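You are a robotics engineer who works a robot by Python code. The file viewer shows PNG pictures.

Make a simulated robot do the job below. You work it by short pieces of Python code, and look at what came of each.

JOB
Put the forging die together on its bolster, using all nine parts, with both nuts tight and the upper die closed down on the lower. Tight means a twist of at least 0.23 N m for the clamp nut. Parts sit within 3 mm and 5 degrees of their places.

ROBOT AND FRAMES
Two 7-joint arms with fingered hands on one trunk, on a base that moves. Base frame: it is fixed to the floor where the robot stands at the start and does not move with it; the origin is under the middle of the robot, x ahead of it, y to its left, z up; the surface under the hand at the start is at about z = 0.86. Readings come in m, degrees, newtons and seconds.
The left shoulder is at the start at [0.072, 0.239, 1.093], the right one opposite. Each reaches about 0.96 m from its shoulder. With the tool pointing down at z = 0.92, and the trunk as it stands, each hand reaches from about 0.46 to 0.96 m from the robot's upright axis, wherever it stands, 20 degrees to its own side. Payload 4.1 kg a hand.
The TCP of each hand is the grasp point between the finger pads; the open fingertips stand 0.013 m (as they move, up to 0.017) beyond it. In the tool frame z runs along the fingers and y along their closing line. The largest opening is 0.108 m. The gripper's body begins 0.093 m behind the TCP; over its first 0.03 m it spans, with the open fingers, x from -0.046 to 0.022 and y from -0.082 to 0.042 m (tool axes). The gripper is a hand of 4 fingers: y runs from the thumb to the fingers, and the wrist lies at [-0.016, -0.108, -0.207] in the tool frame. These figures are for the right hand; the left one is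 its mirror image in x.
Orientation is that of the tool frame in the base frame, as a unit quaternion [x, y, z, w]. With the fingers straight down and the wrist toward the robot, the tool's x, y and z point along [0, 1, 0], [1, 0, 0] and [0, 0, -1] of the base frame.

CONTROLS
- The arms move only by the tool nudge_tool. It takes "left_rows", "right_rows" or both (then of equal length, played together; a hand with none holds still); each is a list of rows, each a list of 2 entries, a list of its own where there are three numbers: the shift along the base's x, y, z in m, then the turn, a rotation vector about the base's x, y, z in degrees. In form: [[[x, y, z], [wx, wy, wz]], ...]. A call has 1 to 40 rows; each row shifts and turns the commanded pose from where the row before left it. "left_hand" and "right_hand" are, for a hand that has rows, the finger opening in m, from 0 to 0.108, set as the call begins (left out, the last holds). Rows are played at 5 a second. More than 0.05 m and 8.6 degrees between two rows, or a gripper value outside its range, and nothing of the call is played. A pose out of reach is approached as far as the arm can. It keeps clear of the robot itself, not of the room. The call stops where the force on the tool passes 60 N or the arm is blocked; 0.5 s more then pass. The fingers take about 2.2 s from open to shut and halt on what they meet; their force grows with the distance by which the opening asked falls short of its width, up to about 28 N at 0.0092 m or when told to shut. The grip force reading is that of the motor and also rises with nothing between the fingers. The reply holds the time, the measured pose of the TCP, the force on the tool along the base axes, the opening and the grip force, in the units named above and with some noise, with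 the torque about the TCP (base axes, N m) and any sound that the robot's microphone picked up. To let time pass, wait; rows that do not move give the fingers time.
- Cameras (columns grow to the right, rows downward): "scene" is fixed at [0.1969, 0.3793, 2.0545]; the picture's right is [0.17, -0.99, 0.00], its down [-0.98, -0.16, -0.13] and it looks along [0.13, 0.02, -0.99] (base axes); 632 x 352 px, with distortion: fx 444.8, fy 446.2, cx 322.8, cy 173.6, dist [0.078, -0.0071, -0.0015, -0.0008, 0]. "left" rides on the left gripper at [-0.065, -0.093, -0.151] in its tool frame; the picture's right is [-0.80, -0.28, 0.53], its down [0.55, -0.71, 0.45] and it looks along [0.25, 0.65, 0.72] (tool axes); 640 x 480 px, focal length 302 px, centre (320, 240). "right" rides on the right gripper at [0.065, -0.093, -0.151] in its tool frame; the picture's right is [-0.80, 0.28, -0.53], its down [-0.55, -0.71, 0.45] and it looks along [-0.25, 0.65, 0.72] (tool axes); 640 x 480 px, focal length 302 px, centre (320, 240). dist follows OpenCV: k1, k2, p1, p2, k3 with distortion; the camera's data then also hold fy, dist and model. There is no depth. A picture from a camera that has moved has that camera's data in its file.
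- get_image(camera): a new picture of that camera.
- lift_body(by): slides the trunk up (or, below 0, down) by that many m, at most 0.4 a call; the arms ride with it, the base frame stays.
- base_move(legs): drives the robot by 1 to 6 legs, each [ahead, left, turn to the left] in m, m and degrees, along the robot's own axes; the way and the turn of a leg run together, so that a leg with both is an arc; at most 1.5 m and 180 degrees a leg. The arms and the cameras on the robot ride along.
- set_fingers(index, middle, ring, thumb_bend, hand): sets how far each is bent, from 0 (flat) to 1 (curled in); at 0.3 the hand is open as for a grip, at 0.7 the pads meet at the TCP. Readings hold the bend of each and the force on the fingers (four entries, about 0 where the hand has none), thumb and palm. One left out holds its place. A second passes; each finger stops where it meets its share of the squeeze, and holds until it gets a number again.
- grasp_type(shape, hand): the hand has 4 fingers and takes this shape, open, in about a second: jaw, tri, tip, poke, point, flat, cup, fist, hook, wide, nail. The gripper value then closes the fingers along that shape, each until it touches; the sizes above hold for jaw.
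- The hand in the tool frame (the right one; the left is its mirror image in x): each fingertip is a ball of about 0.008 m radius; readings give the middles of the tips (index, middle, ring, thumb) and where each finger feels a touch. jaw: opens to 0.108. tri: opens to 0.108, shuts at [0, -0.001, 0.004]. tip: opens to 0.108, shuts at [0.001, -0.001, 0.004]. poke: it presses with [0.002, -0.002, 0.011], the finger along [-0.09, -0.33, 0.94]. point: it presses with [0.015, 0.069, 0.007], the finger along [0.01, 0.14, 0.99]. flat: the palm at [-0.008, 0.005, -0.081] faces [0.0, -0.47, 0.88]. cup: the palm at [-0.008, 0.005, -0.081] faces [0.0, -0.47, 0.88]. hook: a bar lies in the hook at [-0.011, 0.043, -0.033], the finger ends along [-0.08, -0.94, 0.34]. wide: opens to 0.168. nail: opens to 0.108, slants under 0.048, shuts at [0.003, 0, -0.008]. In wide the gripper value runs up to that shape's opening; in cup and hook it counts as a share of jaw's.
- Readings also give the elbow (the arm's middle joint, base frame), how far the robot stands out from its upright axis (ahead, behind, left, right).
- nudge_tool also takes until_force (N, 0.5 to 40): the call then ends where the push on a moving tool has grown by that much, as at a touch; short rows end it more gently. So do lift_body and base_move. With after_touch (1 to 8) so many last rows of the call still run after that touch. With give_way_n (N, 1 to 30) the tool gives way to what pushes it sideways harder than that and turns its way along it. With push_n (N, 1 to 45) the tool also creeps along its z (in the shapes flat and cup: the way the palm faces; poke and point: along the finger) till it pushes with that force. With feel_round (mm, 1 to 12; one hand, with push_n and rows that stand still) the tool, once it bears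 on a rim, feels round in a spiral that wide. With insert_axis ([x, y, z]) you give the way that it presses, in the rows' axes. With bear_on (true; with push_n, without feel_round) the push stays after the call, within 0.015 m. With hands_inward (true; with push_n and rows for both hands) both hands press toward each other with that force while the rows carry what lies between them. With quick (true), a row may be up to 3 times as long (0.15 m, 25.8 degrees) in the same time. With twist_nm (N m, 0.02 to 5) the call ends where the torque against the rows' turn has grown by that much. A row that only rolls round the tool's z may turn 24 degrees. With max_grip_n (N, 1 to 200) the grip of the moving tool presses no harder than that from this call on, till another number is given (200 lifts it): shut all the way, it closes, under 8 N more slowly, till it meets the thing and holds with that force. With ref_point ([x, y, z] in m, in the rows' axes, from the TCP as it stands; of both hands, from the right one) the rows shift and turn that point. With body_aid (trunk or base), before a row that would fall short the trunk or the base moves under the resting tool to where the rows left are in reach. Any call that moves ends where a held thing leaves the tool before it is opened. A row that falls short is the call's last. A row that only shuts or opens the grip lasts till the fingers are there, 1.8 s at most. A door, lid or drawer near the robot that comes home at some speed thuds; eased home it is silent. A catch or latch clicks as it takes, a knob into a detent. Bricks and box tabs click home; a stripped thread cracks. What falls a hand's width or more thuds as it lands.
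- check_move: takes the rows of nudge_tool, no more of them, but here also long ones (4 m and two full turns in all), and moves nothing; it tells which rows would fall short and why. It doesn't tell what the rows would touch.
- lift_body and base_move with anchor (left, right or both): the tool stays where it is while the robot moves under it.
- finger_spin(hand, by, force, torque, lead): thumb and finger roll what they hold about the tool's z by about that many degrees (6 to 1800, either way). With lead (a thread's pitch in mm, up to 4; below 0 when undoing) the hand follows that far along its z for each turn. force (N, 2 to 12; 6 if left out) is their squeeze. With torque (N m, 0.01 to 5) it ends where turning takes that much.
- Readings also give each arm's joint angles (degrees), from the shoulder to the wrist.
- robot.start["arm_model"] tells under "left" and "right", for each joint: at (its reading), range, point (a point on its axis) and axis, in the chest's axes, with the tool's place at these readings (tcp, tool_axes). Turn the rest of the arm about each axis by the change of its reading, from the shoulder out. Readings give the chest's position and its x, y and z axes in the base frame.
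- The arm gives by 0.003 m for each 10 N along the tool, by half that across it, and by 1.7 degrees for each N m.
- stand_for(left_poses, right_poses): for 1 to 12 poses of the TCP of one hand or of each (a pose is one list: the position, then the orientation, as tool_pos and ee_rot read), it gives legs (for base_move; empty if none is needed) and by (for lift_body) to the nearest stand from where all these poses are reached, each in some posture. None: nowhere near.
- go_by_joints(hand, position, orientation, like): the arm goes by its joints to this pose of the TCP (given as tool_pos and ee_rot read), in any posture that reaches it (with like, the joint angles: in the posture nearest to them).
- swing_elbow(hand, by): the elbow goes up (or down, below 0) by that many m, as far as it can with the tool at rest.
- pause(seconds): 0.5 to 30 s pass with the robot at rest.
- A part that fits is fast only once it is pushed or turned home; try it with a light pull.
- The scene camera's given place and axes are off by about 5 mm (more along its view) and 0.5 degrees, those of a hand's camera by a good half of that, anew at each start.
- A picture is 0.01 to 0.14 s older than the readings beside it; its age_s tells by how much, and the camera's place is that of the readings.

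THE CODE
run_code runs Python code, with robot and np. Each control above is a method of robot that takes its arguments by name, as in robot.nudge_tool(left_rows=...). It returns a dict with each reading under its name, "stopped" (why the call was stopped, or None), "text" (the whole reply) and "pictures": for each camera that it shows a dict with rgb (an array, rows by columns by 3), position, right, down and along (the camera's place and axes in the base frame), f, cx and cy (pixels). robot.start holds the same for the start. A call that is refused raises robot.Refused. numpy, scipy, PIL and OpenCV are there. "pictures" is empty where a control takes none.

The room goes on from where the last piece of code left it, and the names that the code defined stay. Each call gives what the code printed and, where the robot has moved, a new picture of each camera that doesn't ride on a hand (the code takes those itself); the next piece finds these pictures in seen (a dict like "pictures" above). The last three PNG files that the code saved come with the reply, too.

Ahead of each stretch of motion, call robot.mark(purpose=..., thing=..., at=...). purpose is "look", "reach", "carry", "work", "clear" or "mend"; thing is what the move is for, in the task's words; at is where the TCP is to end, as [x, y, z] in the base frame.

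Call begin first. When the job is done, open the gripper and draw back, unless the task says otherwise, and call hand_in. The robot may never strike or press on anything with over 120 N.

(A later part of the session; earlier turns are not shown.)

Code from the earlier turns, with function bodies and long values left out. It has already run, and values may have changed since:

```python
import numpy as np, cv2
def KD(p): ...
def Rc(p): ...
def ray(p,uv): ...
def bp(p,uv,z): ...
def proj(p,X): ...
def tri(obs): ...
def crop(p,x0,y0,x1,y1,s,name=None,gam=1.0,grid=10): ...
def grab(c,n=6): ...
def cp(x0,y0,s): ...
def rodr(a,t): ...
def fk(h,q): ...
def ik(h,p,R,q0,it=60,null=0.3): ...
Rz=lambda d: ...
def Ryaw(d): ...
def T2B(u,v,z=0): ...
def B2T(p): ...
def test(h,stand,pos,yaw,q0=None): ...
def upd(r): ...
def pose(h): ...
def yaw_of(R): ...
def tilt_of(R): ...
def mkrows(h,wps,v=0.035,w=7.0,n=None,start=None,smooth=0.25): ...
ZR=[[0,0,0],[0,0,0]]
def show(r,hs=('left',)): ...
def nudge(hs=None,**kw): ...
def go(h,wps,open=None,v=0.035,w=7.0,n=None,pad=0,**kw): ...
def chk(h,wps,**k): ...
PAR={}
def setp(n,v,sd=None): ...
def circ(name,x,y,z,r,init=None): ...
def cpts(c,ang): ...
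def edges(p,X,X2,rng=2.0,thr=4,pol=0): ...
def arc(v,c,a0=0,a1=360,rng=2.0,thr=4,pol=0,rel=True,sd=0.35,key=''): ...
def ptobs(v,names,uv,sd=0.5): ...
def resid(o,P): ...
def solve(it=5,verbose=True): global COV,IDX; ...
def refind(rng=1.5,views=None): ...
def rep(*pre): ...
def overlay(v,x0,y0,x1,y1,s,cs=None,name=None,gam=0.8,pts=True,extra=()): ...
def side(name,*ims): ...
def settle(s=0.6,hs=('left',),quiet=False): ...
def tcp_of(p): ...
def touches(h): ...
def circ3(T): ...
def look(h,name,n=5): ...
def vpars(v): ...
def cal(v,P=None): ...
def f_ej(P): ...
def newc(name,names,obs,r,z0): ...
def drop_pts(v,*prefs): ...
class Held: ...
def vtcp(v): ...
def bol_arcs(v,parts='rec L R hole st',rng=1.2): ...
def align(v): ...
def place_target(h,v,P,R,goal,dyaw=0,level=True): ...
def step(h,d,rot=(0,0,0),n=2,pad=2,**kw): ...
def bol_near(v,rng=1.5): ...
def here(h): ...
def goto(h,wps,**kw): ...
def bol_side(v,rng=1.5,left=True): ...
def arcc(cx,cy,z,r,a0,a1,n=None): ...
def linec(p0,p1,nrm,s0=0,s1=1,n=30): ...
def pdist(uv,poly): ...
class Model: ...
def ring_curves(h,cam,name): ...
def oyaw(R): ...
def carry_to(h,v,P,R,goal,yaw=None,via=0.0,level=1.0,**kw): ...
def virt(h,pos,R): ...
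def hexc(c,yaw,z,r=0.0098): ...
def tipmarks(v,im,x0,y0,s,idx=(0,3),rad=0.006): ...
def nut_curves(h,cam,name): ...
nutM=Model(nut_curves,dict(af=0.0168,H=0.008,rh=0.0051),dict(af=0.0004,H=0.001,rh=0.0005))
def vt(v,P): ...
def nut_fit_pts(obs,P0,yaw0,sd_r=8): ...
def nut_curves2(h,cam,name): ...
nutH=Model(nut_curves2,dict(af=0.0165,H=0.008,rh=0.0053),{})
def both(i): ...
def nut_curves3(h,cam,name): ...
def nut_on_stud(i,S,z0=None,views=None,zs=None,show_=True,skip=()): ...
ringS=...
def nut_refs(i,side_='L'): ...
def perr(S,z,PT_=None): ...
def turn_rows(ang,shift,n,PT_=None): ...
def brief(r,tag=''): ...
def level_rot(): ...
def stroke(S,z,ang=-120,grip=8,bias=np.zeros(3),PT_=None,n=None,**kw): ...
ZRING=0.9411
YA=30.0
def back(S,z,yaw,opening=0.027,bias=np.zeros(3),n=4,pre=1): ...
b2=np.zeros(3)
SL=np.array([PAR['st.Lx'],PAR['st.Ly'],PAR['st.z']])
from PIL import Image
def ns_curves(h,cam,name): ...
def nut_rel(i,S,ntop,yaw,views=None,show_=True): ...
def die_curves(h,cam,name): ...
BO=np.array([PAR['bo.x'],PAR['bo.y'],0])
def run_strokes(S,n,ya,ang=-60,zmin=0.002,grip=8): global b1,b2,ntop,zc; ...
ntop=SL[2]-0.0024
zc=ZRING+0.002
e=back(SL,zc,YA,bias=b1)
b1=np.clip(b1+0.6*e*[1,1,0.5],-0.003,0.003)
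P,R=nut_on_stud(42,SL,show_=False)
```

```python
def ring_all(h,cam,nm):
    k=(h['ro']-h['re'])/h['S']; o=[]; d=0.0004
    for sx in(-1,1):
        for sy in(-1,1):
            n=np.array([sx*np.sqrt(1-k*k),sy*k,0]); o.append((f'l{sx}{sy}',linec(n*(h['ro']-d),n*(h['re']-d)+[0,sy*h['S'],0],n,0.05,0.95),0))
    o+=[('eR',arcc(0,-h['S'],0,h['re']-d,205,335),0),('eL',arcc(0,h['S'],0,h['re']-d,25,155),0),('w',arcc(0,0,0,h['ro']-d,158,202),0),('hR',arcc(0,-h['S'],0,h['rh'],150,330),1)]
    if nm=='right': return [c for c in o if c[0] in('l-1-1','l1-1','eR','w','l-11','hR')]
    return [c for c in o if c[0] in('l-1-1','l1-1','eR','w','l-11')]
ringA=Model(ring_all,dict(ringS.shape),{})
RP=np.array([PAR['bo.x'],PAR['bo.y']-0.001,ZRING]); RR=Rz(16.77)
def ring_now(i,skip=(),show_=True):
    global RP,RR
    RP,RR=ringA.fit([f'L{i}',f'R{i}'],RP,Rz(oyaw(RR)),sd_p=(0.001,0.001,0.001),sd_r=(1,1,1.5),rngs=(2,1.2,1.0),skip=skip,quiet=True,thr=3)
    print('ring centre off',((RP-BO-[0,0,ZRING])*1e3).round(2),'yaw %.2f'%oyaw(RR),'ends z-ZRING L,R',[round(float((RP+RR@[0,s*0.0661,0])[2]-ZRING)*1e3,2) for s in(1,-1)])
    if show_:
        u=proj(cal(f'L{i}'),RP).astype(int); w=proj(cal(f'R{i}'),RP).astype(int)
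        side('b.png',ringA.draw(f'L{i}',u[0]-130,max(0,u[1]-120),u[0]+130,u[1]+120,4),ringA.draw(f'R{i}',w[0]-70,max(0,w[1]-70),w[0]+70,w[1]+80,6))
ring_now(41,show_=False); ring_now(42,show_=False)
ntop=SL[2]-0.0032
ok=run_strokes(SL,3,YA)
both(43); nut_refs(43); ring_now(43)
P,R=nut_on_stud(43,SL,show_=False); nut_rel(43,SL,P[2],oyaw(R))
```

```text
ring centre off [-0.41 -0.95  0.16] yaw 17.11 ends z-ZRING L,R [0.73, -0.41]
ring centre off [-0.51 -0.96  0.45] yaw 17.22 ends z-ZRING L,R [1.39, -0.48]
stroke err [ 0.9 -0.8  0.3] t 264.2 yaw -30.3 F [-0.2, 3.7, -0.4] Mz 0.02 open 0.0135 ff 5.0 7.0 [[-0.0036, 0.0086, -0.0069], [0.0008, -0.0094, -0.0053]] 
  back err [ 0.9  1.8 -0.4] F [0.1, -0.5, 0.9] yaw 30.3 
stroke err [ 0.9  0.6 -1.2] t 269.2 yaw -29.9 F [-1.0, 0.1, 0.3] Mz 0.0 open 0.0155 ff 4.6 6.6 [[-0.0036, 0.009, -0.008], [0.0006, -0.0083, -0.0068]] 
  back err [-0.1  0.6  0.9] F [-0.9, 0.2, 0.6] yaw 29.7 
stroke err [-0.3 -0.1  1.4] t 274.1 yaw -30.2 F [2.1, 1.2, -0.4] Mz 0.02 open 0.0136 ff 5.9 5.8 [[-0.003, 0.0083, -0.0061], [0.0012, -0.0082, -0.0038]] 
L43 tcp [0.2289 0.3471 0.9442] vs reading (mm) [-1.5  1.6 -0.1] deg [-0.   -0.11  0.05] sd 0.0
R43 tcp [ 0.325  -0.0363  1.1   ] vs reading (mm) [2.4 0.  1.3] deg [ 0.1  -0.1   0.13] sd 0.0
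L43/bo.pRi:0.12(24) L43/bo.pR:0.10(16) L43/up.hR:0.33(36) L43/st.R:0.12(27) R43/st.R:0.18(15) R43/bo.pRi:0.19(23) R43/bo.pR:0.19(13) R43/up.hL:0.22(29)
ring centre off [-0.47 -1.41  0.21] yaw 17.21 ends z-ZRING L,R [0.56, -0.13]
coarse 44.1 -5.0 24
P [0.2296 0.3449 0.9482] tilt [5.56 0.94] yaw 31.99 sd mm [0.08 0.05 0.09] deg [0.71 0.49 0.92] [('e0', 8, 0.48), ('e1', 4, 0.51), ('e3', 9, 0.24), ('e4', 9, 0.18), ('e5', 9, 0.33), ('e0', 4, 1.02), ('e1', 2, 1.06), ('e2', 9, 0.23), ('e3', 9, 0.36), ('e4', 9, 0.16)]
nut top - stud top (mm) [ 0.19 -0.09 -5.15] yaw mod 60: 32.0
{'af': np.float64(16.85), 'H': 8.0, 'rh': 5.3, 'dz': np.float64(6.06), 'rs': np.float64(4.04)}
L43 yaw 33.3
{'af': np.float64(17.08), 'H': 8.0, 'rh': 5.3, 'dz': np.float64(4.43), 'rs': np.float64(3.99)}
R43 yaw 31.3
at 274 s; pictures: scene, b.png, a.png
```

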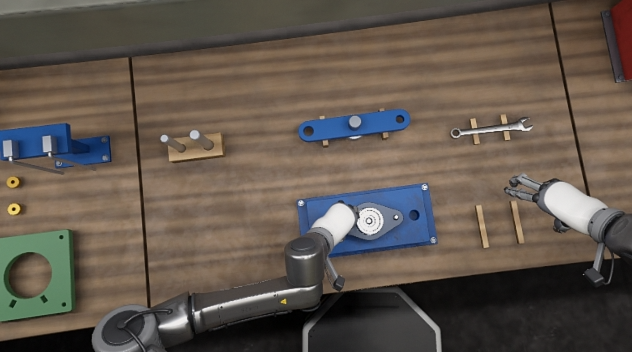

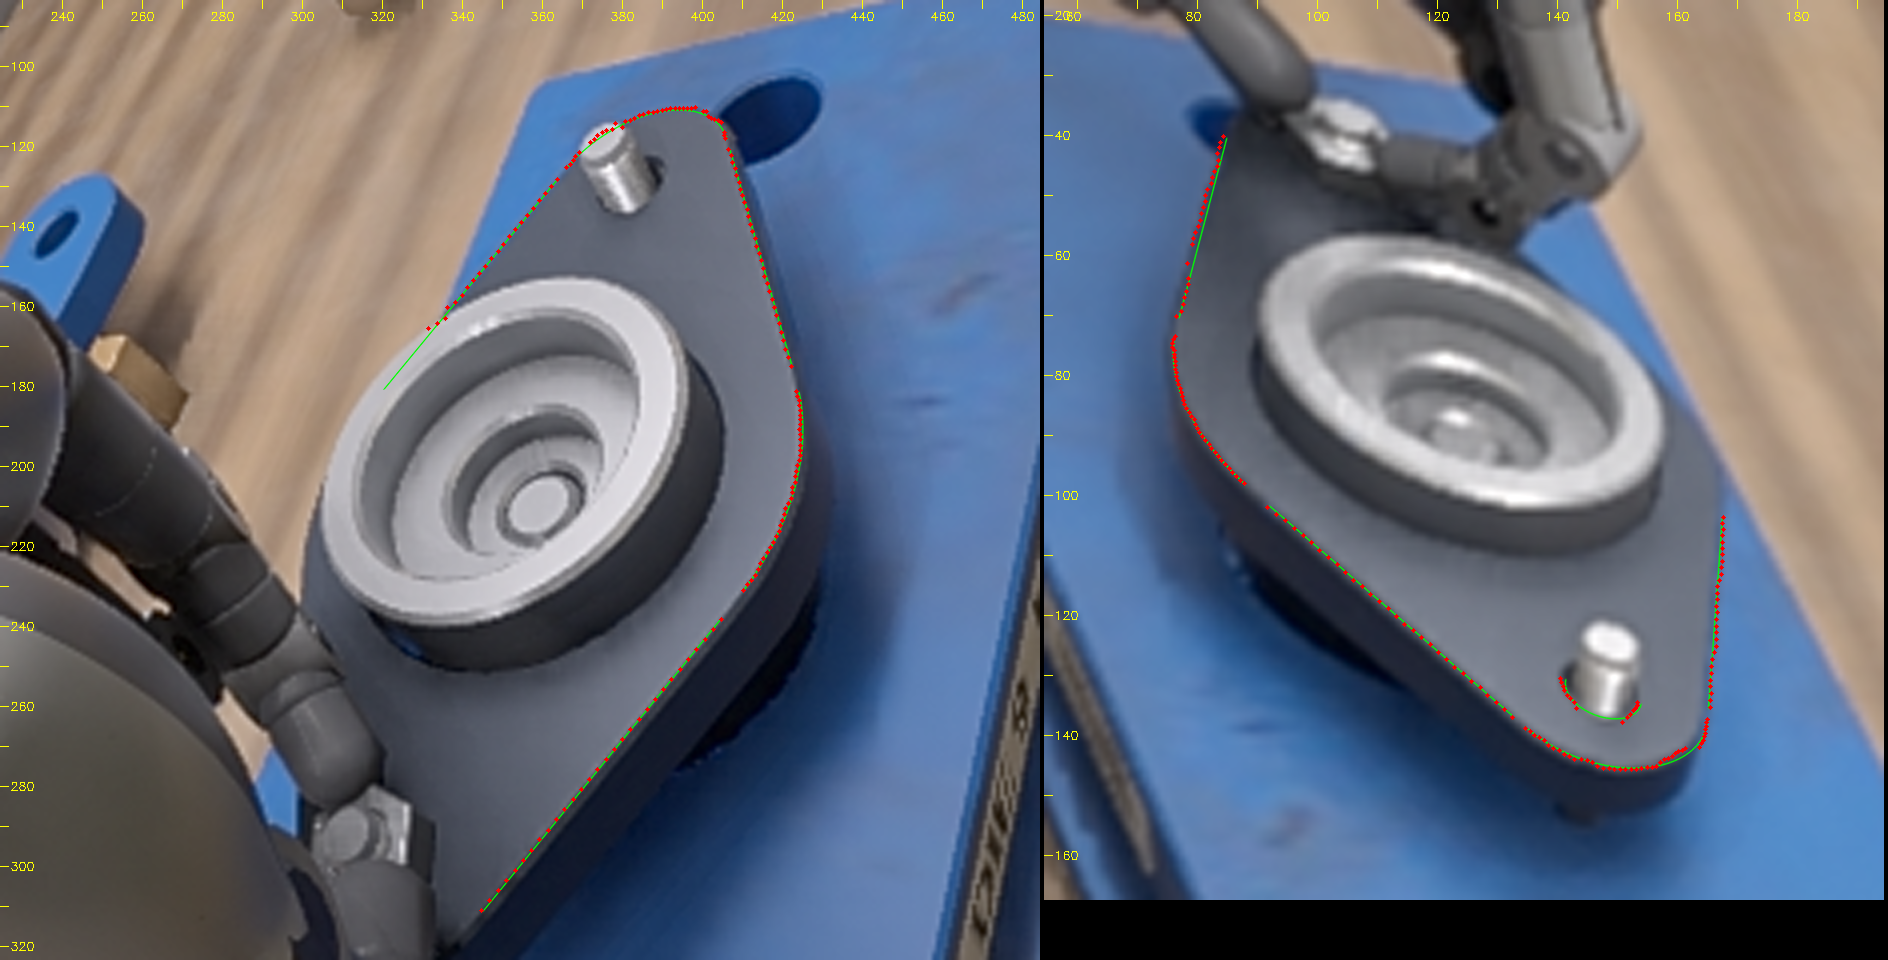

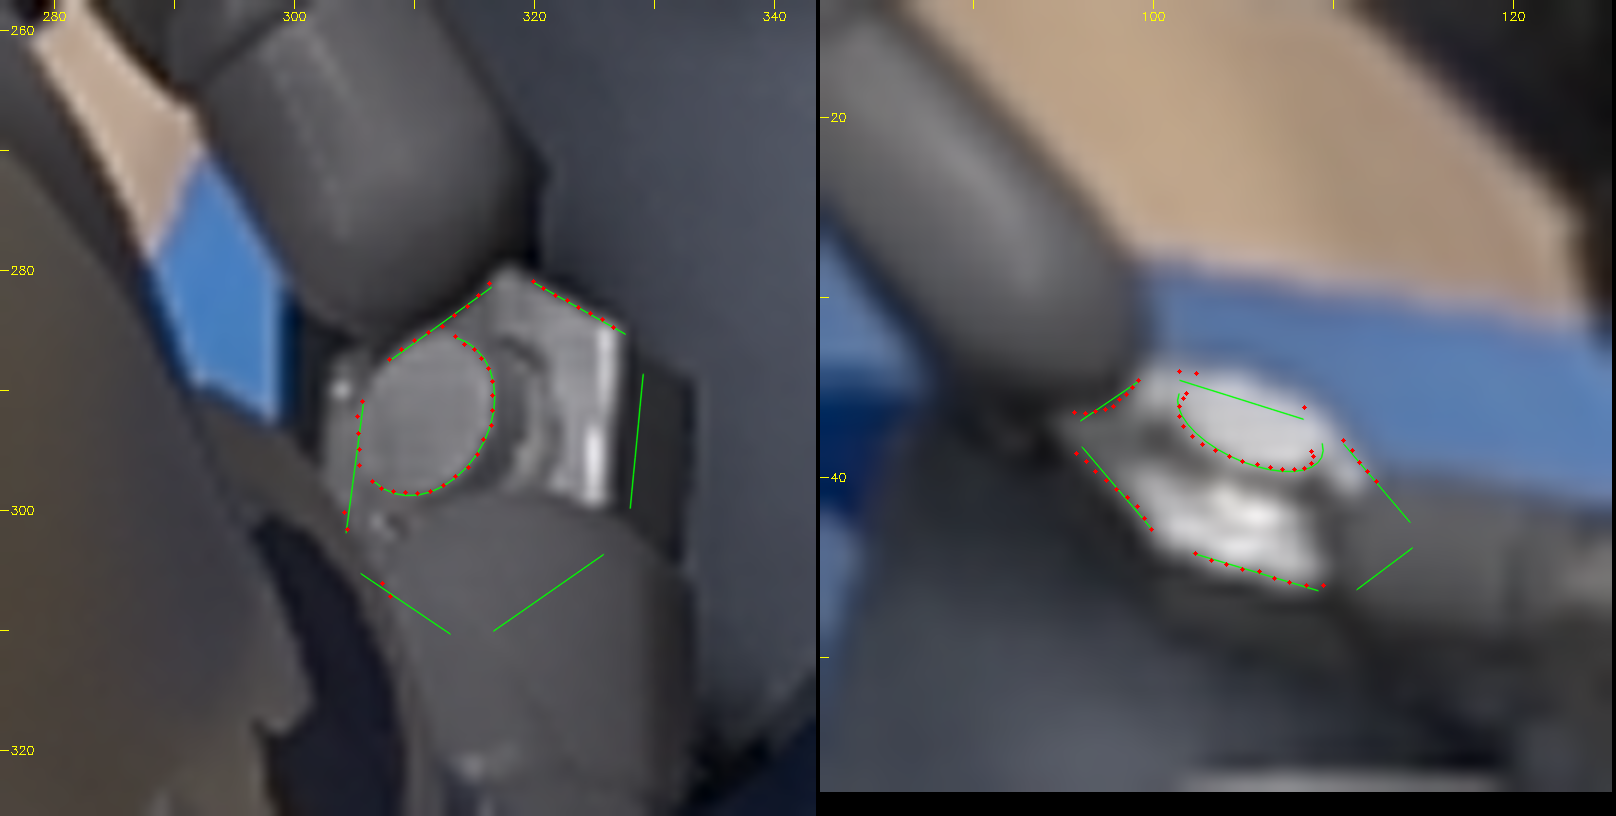

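```python
print(nutM.shape, nutM.P, oyaw(nutM.R)); print(nutH.shape)
N2=np.array([-0.012,0.685,0.869])
t,R=pose('left')
for yw in (39.5,99.5):
    print(yw); chk('left',[(t+[0,0,0.03],R),(np.array([0.12,0.50,0.985]),Ryaw((yw-30)/2)),(N2+[0,0,0.035],Ryaw(yw)),(N2+[0,0,-0.008],Ryaw(yw))])
```

```text
{'af': np.float64(0.016294542157774865), 'H': np.float64(0.007971116379272216), 'rh': np.float64(0.005339950342310779)} [0.1371 0.7523 0.8735] 9.477563348616192
{'af': 0.0165, 'H': 0.008, 'rh': 0.0053}
39.5
every row is in reach
left fingertips at the last pose, as now bent (base frame): [[-0.001, 0.691, 0.868], [-0.022, 0.69, 0.924], [-0.034, 0.703, 0.931], [-0.024, 0.675, 0.869]]
99.5
every row is in reach
left fingertips at the last pose, as now bent (base frame): [[-0.013, 0.699, 0.868], [-0.022, 0.68, 0.924], [-0.04, 0.676, 0.931], [-0.01, 0.671, 0.869]]
at 274 s; pictures: scene
```

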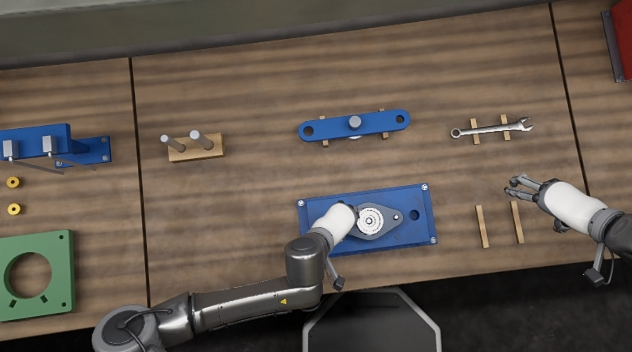

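```python
robot.mark(purpose="reach",thing="second nut",at=[-0.012,0.685,0.861])
t,R=pose('left')
Rn=Ryaw(39.5); tg=N2-Rn@np.array([-0.0015,-0.0004,0]); tg[2]=0.885
rows=[ZR]+mkrows('left',[(t+[0,0,0.03],R),(np.array([0.10,0.52,0.965]),Ryaw(8)),(tg+[0,0,0.02],Ryaw(37)),(tg,Rn)],v=0.04,w=7)+[ZR]*2
r=nudge(left_rows=rows,left_hand=0.027)
both(44)
p=cal('L44'); Image.fromarray(p['rgb'].astype(np.uint8)).resize((1280,960),Image.LANCZOS).save('a.png')
```

```text
t 279.2 stopped: None
left pos [-0.0144, 0.6856, 0.8845] yaw 39.43 tilt [-0.15 -0.05] F [0.0, 0.9, -0.7] M [0.0, 0.01, 0.01] open 0.0276 grip 0.1
   ff [0.0, 0.0, 0.0, 0.1, 0.0, 0.0] tips [[-0.0016, 0.0211, -0.007], [0.0093, -0.004, -0.051], [0.0266, -0.0069, -0.06], [-0.0001, -0.022, -0.0082]] 
   q [-19.7, 86.2, -50.4, 121.0, -18.6, -48.5, 123.4] elbow [-0.3143, 0.7472, 1.3346]
  | left joints allow a turn about the tool's z of: [330.0, -100.0]
L44 tcp [-0.0149  0.6858  0.8843] vs reading (mm) [-0.5  0.2 -0.2] deg [ 0.19  0.   -0.08] sd 0.0
R44 tcp [ 0.3236 -0.0356  1.1007] vs reading (mm) [ 1.1 -0.5  1.8] deg [0.13 0.03 0.09] sd 0.0
at 279 s; pictures: scene, a.png
```

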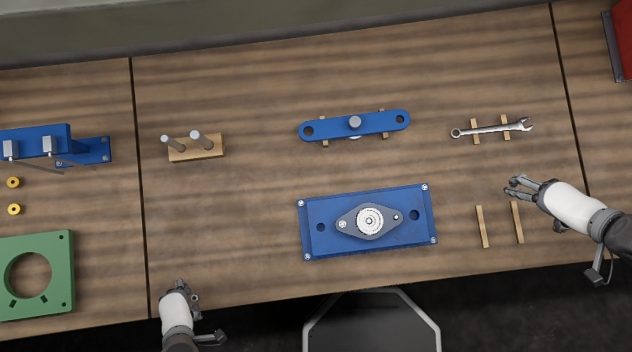

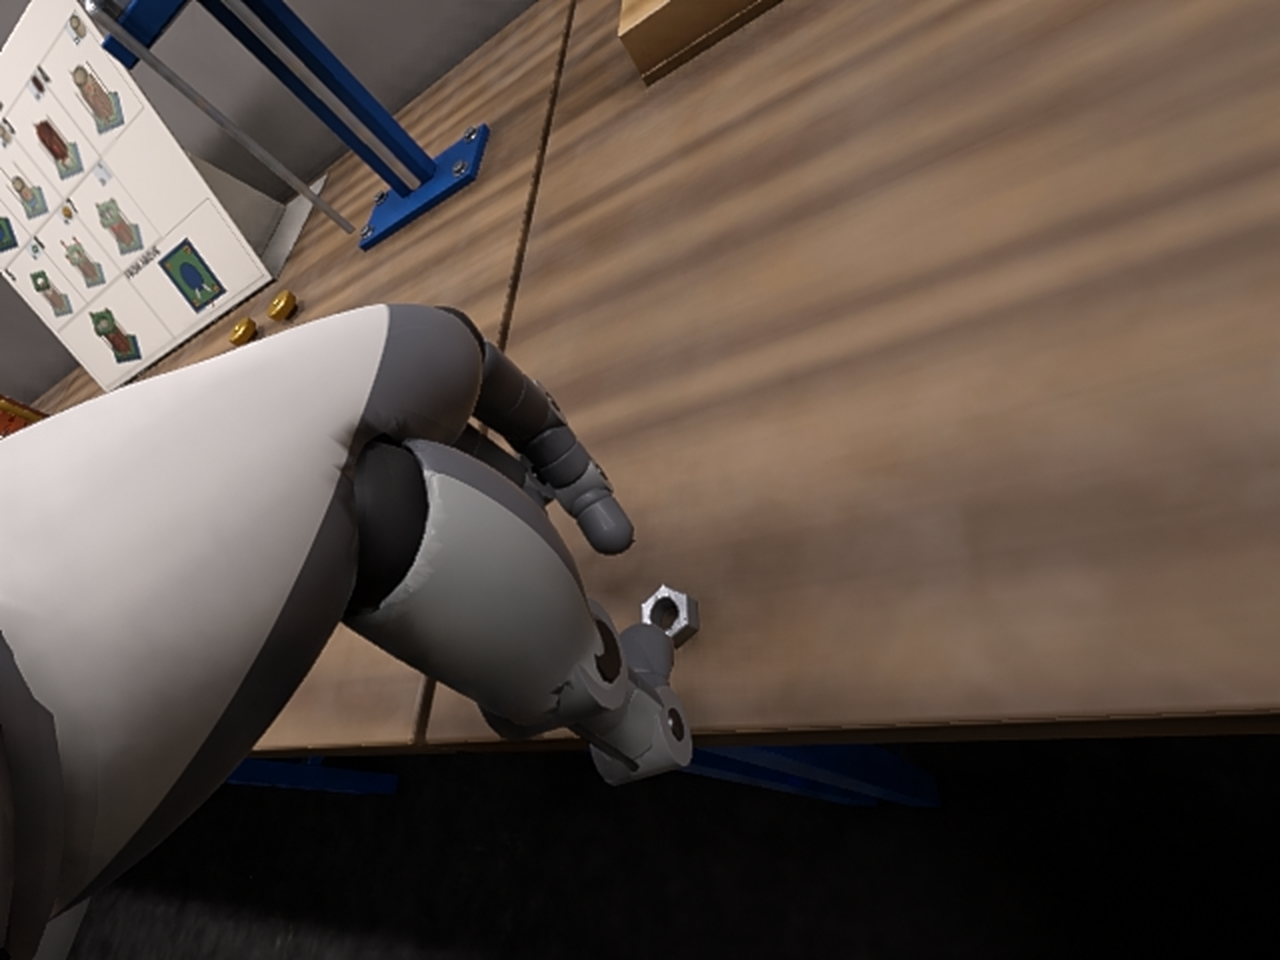

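```python
p=cal('L44')
P0=bp(p,np.array([332.5,305.5]),0.869) if True else None
print(P0)
nutB=Model(nut_curves,dict(af=0.0168,H=0.008,rh=0.0053),{})
P,R=nutB.fit(['L44'],np.array(P0),Rz(39.5),sd_p=(0.002,0.002,0.0007),sd_r=(0.1,0.1,8),rngs=(2,1.3,1.0),skip=('e3','b3'))
t,Rt=vtcp('L44'); print('nut in tool',Rt.T@(P-t), 'yaw',oyaw(R)%60, 'hand',yaw_of(Rt))
N2=P.copy(); N2yaw=oyaw(R)%60
im=nutB.draw('L44',300,270,370,340,12)
q='R44'; arc(q,'st.R',0,360,1.5,pol=-1); bol_arcs(q,'R L'); arc(q,'up.hL',0,360,1.5); solve(2,verbose=False); refind(1.2,[q]); solve(1,verbose=5)
nut_rel(44,SL,SL[2]-0.004,31,views=['R44'])
side('b.png',im)
```

```text
[-0.014  0.685  0.869]
P [-0.0149  0.6859  0.8683] tilt [-0.02  0.02] yaw 51.00 sd mm [0.14 0.37 0.54] deg [0.1  0.1  0.97] [('e0', 9, 0.12), ('e1', 7, 0.28), ('e4', 9, 0.19), ('b4', 7, 0.23), ('e5', 9, 0.23), ('hole', 19, 0.52)]
nut in tool [ 0.0003 -0.0001  0.0161] yaw 51.004819123367575 hand 39.356762948409866
R44/bo.pLi:0.38(7) R44/bo.pL:0.20(2) R44/bo.pRi:0.14(23) R44/bo.pR:0.15(13) R44/up.hL:0.24(29)
{'af': np.float64(17.31), 'H': 8.0, 'rh': 5.3, 'dz': np.float64(3.86), 'rs': np.float64(4.04)}
R44 yaw 31.1
at 279 s; pictures: a.png, b.png
```

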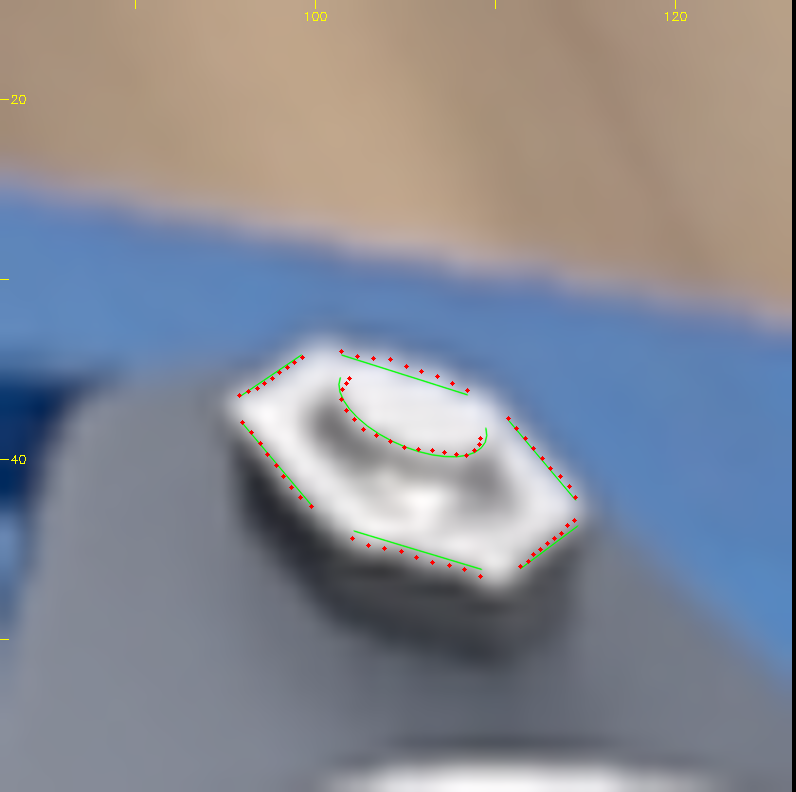

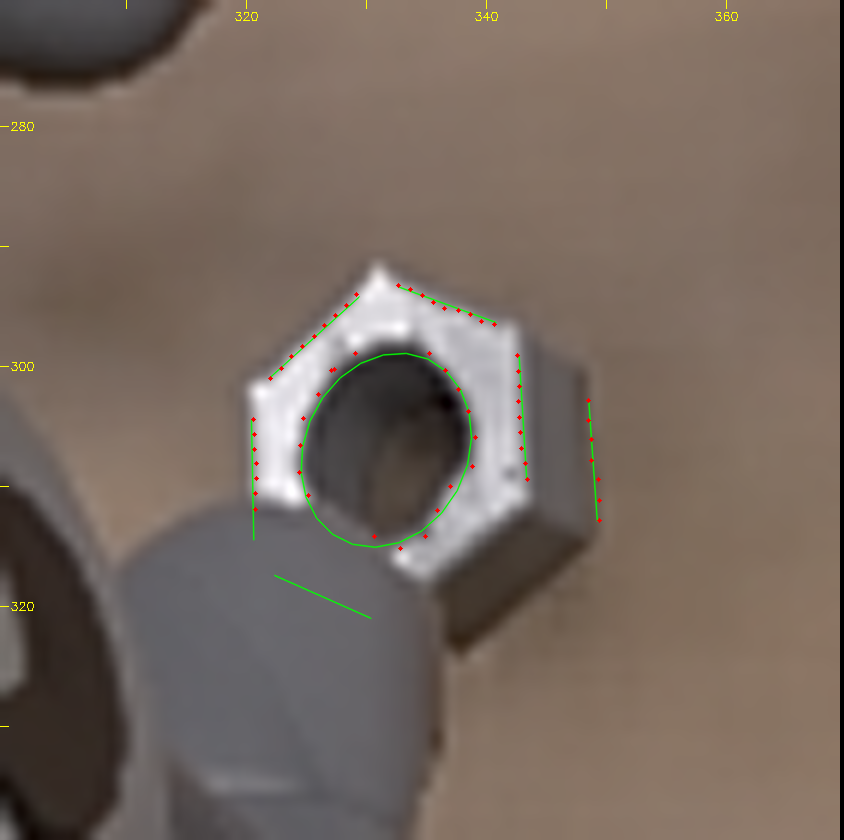

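```python
Rn=Ryaw(51); tg=N2-Rn@np.array([-0.0015,-0.0004,0]); tg[2]=0.8625
r=goto('left',[(tg,Rn)],n=4,pad=2)
l=look('left','L45'); t,Rt=vtcp('L45')
P,R=nutB.fit(['L45'],N2,Rz(51),sd_p=(0.002,0.002,0.0004),sd_r=(0.1,0.1,4),rngs=(2,1.3,1.0),skip=('b3',))
print('nut in tool',Rt.T@(P-t))
side('b.png',nutB.draw('L45',280,255,350,330,12))
```

```text
t 280.5 stopped: None
left pos [-0.0155, 0.6879, 0.8626] yaw 51.21 tilt [ 0.17 -0.55] F [-0.1, -0.2, -0.1] M [-0.03, 0.02, 0.0] open 0.0276 grip 0.1
   ff [0.1, 0.0, 0.0, 0.0, 0.0, 0.1] tips [[-0.0016, 0.0211, -0.007], [0.0093, -0.004, -0.051], [0.0266, -0.0069, -0.06], [-0.0001, -0.022, -0.0082]] 
   q [-18.6, 80.3, -50.1, 120.3, -13.2, -57.2, 125.4] elbow [-0.3185, 0.7384, 1.2936]
  | left joints allow a turn about the tool's z of: [340.0, -90.0]
   miss mm [-0.9 -1.2  0.4]
L45 tcp [-0.0181  0.684   0.8632] vs reading (mm) [-2.6 -3.9  0.6] deg [ 0.19 -0.01 -0.05] sd 0.0
P [-0.0133  0.6858  0.8674] tilt [0.01 0.06] yaw 51.03 sd mm [0.05 0.24 0.32] deg [0.1  0.1  0.86] [('e0', 9, 0.4), ('e1', 9, 0.29), ('e2', 9, 0.23), ('e3', 8, 0.43), ('e4', 9, 0.14), ('b4', 7, 0.16), ('e5', 5, 0.98), ('hole', 21, 0.53)]
nut in tool [-0.0029  0.002  -0.0045]
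at 281 s; pictures: scene, b.png
```

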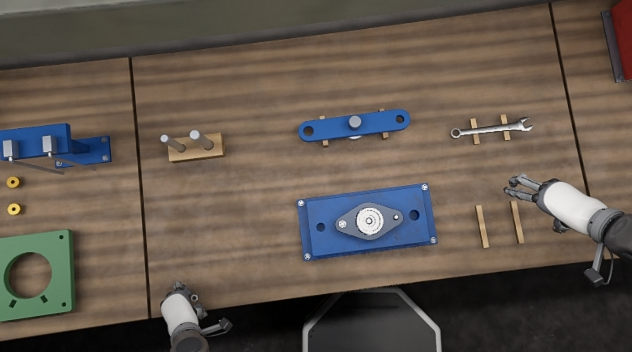

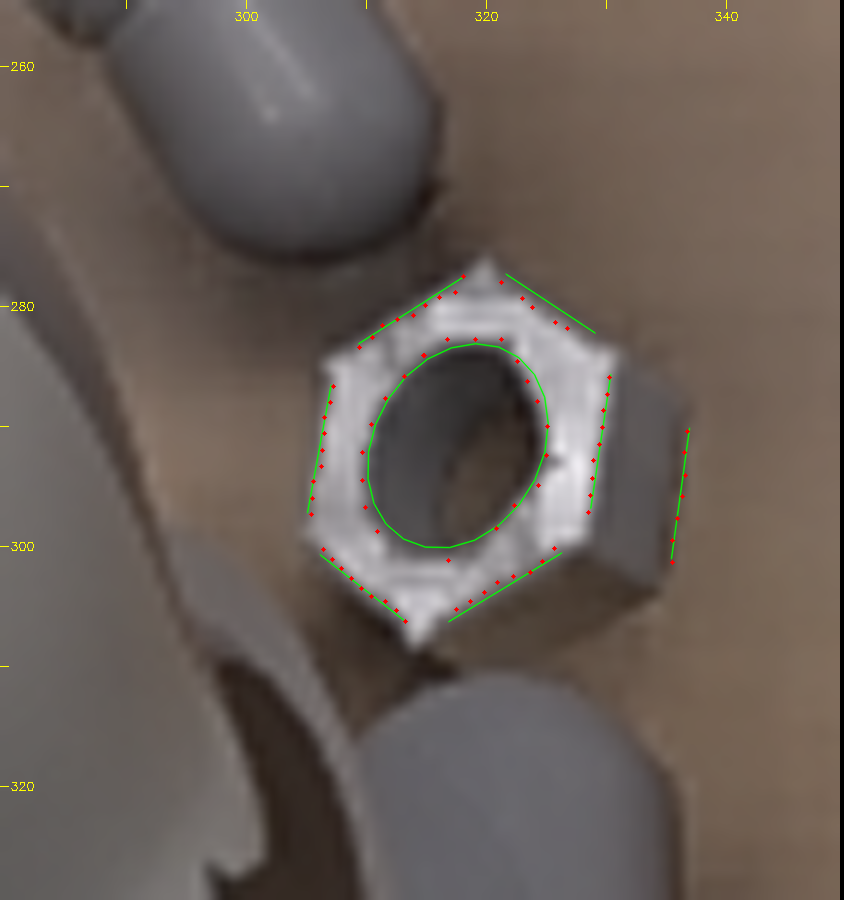

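```python
d=Rt@np.array([-0.0017,0.0016,0]); 
r=nudge(left_rows=[[[d[0],d[1],-0.0003],[0,0,0]],[[0,0,-0.001],[0,0,0]],[[0,0,-0.001],[0,0,0]],ZR],until_force=3)
l=look('left','L46'); t,Rt=vtcp('L46')
P,R=nutB.fit(['L46'],t+Rt@np.array([-0.0015,0,-0.008]),Rz(51),sd_p=(0.002,0.002,0.0002),sd_r=(0.1,0.1,4),rngs=(2,1.3,1.0),skip=('b3',))
print('nut in tool',Rt.T@(P-t))
side('b.png',nutB.draw('L46',280,255,350,330,12))
```

```text
t 281.5 stopped: None
left pos [-0.0124, 0.6873, 0.8616] yaw 51.10 tilt [ 0.21 -0.44] F [-0.3, -0.1, -0.8] M [0.01, 0.01, -0.01] open 0.0276 grip 0.1
   ff [0.0, 0.1, 0.1, 0.0, 0.0, 0.0] tips [[-0.0016, 0.0211, -0.007], [0.0093, -0.004, -0.051], [0.0266, -0.0069, -0.06], [-0.0001, -0.022, -0.0082]] 
   q [-18.0, 79.9, -50.2, 119.8, -12.8, -57.1, 124.9] elbow [-0.3152, 0.736, 1.2918]
  | left joints allow a turn about the tool's z of: [340.0, -90.0]
L46 tcp [-0.0143  0.6872  0.8611] vs reading (mm) [-1.9 -0.1 -0.5] deg [0.14 0.   0.06] sd 0.0
P [-0.0115  0.6855  0.8693] tilt [-0.02  0.03] yaw 50.85 sd mm [0.08 0.15 0.19] deg [0.1 0.1 1.2] [('e0', 3, 0.91), ('e1', 8, 0.43), ('e2', 3, 0.25), ('e3', 1, 0.05), ('e4', 8, 0.18), ('b4', 6, 0.14), ('hole', 9, 0.57)]
nut in tool [-0.0026 -0.0003 -0.0079]
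at 282 s; pictures: scene, b.png
```

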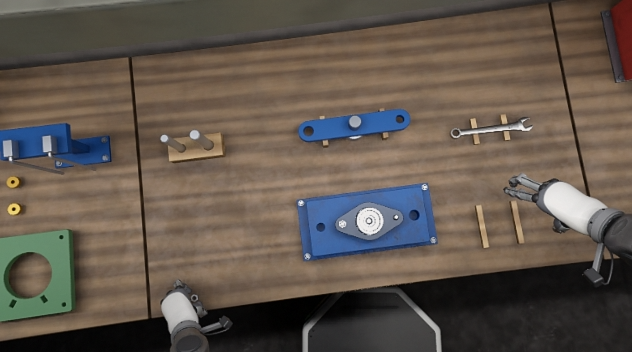

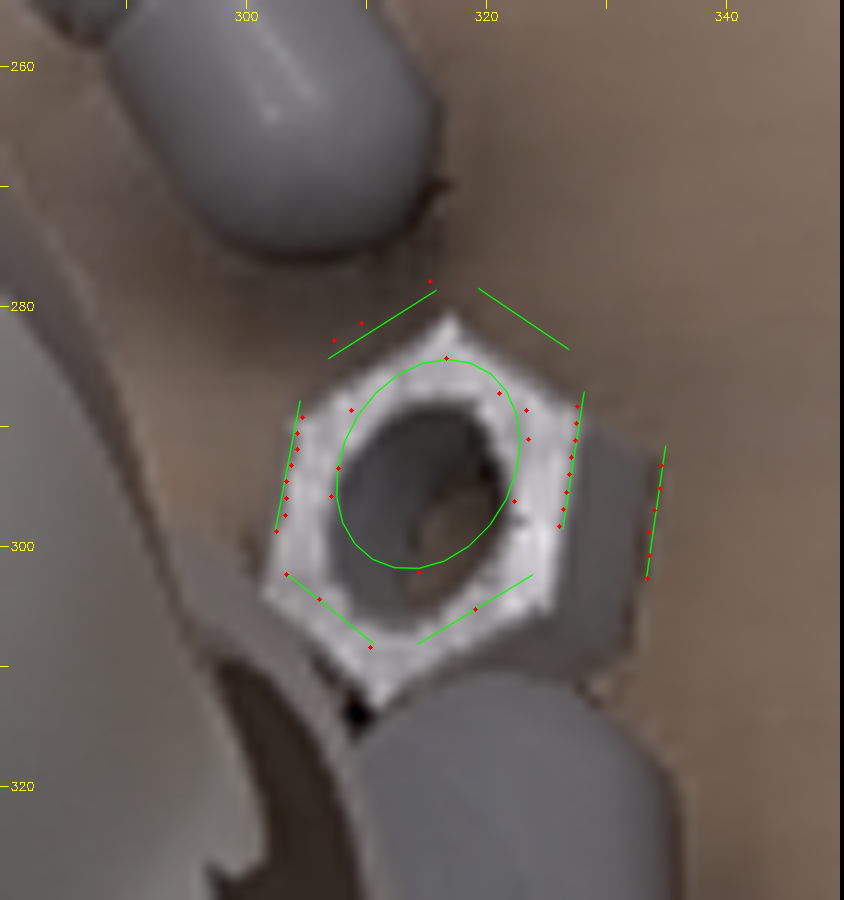

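```python
p=cal('L46'); P0=np.array(bp(p,np.array([314.3,297.3]),t[2]+0.0075))
P,R=nutB.fit(['L46'],P0,Rz(51),sd_p=(0.002,0.002,0.0002),sd_r=(0.1,0.1,4),rngs=(1.5,1.0),skip=('b3',))
print('nut in tool',Rt.T@(P-t))
side('b.png',nutB.draw('L46',280,255,350,330,12))
```

```text
P [-0.0134  0.6853  0.8686] tilt [0.02 0.08] yaw 49.19 sd mm [0.05 0.15 0.19] deg [0.1  0.1  0.85] [('e0', 9, 0.68), ('e1', 9, 0.31), ('e2', 9, 0.22), ('e3', 9, 0.4), ('e4', 9, 0.14), ('b4', 7, 0.18), ('e5', 3, 1.31), ('hole', 20, 0.55)]
nut in tool [-0.0012 -0.0016 -0.0072]
at 282 s; pictures: b.png
```

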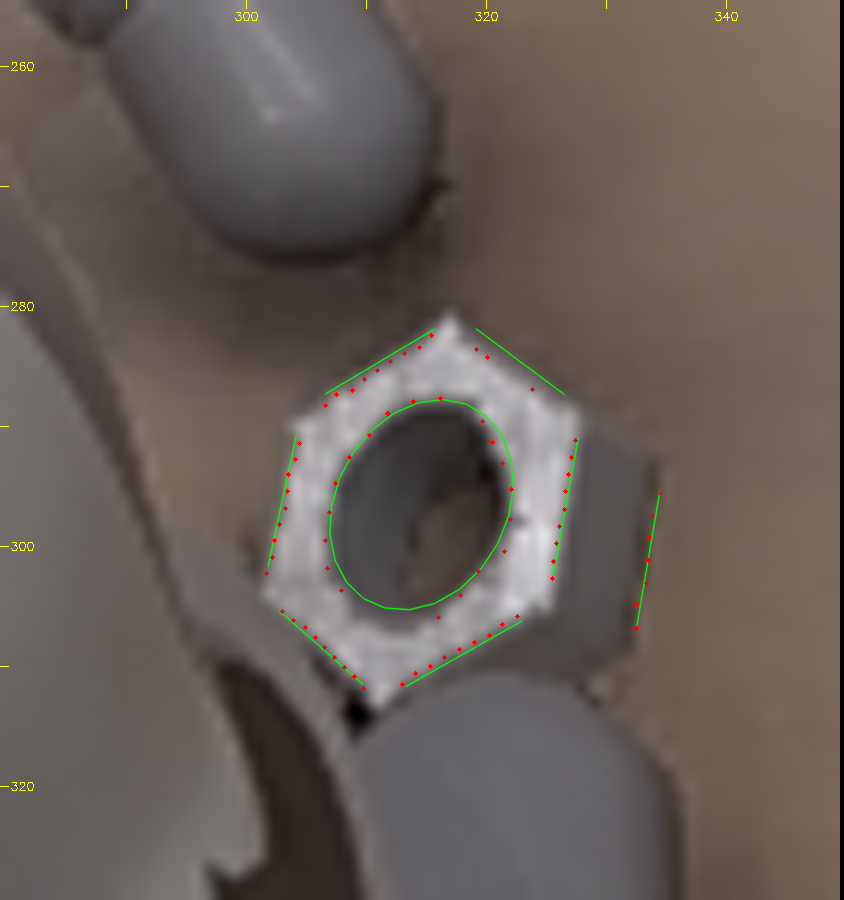

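```python
SR=np.array([PAR['st.Rx'],PAR['st.Ry'],PAR['st.z']]); SL=np.array([PAR['st.Lx'],PAR['st.Ly'],PAR['st.z']])
Rg=Ryaw(30); tg=SR-Rg@np.array([-0.0015,0,0]); tg[2]=0.9675
t,R=pose('left')
wps=[(t+[0,0,0.05],R),(np.array([0.10,0.50,0.995]),Ryaw(42)),(tg+[-0.01,0.02,0.028],Ryaw(31)),(tg,Rg)]
c=robot.check_move(left_rows=mkrows('left',wps+[(tg-[0,0,0.024],Rg),(tg-[0,0,0.024],Ryaw(-30))],v=0.045,w=8.4,n=38))['text']; print(c)
if c.startswith('every row'):
    r=nudge(left_rows=[ZR]*6,left_hand=0.0,max_grip_n=5,push_n=3)
    print(r.get('left_touch'))
    if 0.010<r['left_opening']<0.019:
        robot.mark(purpose="carry",thing="second nut",at=[float(tg[0]),float(tg[1]),0.947])
        t,R=here('left')
        lift=[[[0,0,0.008],[0,0,0]]]*3
        rows=lift+mkrows('left',wps,v=0.04,w=7,start=(t+[0,0,0.024],R))+[ZR]*2
        print(len(rows))
        r=nudge(left_rows=rows); print(r.get('left_touch'))
        both(47)
        Image.fromarray(cal('R47')['rgb'].astype(np.uint8)[20:180,80:240]).resize((960,960),Image.LANCZOS).save('b.png')
        Image.fromarray(cal('L47')['rgb'].astype(np.uint8)[240:360,260:380]).resize((960,960),Image.LANCZOS).save('a.png')
```

```text
every row is in reach
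left fingertips at the last pose, as now bent (base frame): [[0.284, 0.208, 0.95], [0.267, 0.23, 0.993], [0.274, 0.247, 1.002], [0.247, 0.231, 0.951]]
t 284.1 stopped: None
left pos [-0.0124, 0.687, 0.8615] yaw 50.99 tilt [ 0.25 -0.33] F [-1.0, 1.1, 2.4] M [0.03, -0.05, -0.02] open 0.013 grip 5.5
   ff [6.5, 0.1, 0.1, 0.1, 4.5, 0.0] tips [[-0.0021, 0.0156, -0.0083], [0.0087, -0.0032, -0.0608], [0.027, -0.0054, -0.0689], [-0.0014, -0.0141, -0.008]] 
   q [-18.0, 79.8, -50.2, 119.8, -12.9, -57.2, 124.8] elbow [-0.3178, 0.7379, 1.2914]
  | left_touch: [[-0.0031, 0.0104, -0.0056], -, -, [-0.0015, -0.0082, -0.0072]]
  | left joints allow a turn about the tool's z of: [340.0, -90.0]
[[-0.0031, 0.0104, -0.0056], None, None, [-0.0015, -0.0082, -0.0072]]
24
t 290.0 stopped: None
left pos [0.2663, 0.2205, 0.9648] yaw 29.90 tilt [ 0.1  -0.06] F [0.2, 0.3, -0.3] M [-0.03, 0.0, -0.01] open 0.0104 grip 5.5
   ff [3.4, 0.1, 0.0, 0.1, 3.7, 0.0] tips [[-0.003, 0.0137, -0.0079], [0.0086, -0.0028, -0.0623], [0.0271, -0.0048, -0.0702], [-0.0008, -0.0129, -0.0083]] 
   q [23.1, 6.2, -56.4, 108.8, -15.2, -108.9, 76.4] elbow [-0.037, 0.4133, 1.0317]
  | left_touch: [[0.0004, 0.0088, -0.003], -, -, [0.0026, -0.008, -0.0005]]
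  | left joints allow a turn about the tool's z of: [300.0, -20.0]
[[0.0004, 0.0088, -0.003], None, None, [0.0026, -0.008, -0.0005]]
L47 tcp [0.2643 0.2202 0.9657] vs reading (mm) [-2.  -0.3  0.9] deg [ 0.19  0.01 -0.01] sd 0.0
R47 tcp [ 0.324  -0.0373  1.0997] vs reading (mm) [-0.4  0.2  0.2] deg [0.09 0.14 0.04] sd 0.0
at 290 s; pictures: scene, b.png, a.png
```

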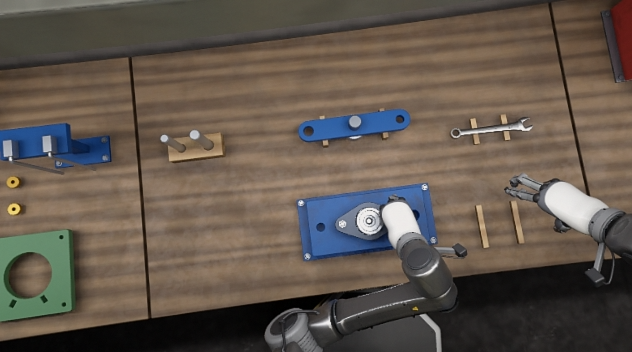

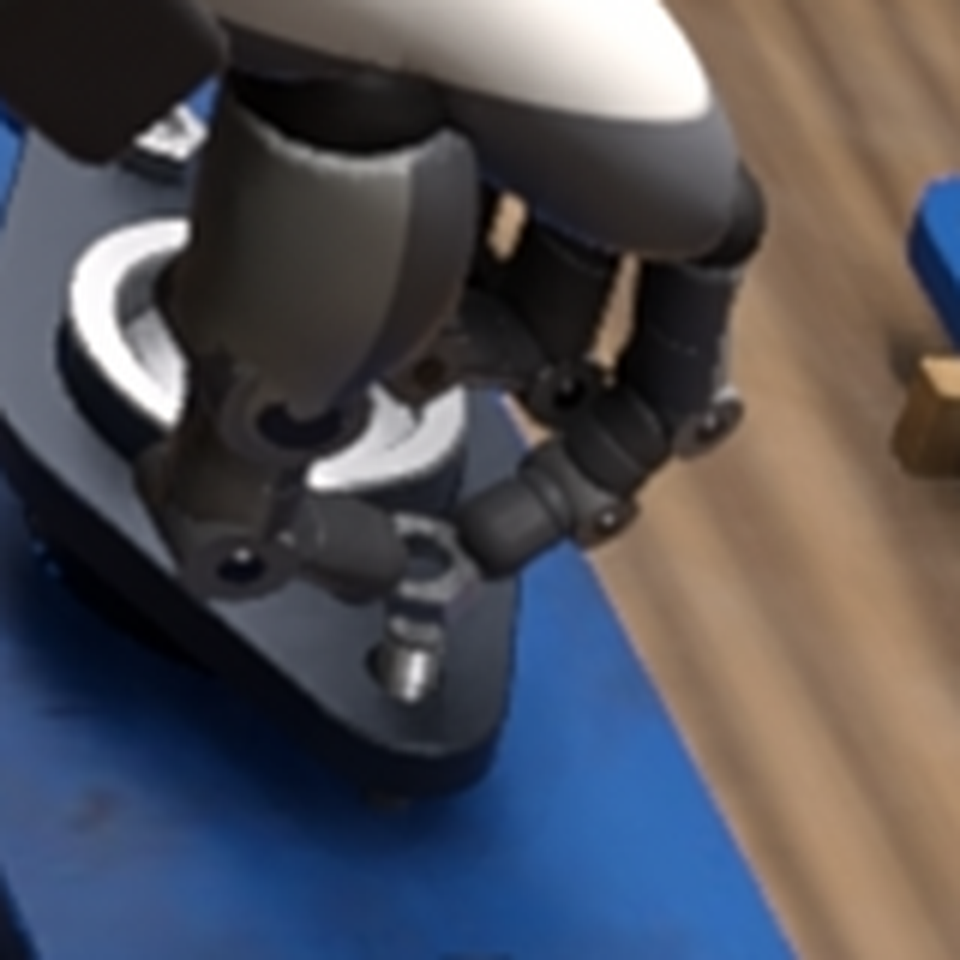

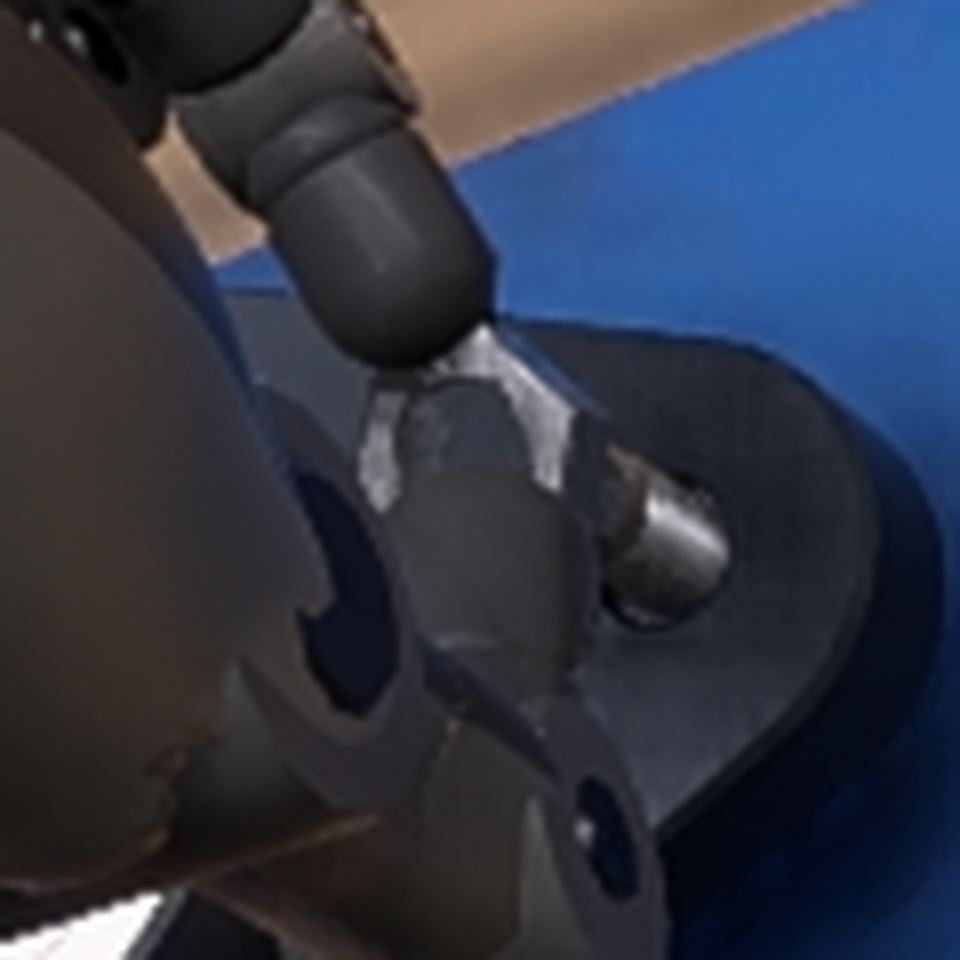

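```python
l='L47';q='R47'
bol_arcs(l,'R',2); bol_arcs(q,'R'); arc(q,'up.hL',0,360,1.5); arc(q,'up.hR',0,360,1.5); arc(l,'up.hR',0,360,2)
solve(2,verbose=False); refind(1.2,[l,q]); solve(1,verbose=8)
t,Rt=vtcp(l); print(t)
a=overlay(l,295,265,360,330,14,['st.R'],gam=0.6,pts=False,extra=[arcc(SR[0],SR[1],ZRING,0.005,0,360,40)[0]])
b=overlay(q,132,98,168,142,21,['st.R'],gam=0.5,pts=False,extra=[arcc(SR[0],SR[1],ZRING,0.005,0,360,40)[0]])
side('a.png',a,b)
```

```text
R44/up.hL:0.23(29) L47/bo.pRi:0.30(44) L47/bo.pR:0.40(26) R47/bo.pRi:0.20(23) R47/bo.pR:0.19(13) R47/up.hL:0.20(28) R47/up.hR:0.32(29) L47/up.hR:0.21(42)
[0.2662 0.221  0.9653]
at 290 s; pictures: a.png
```

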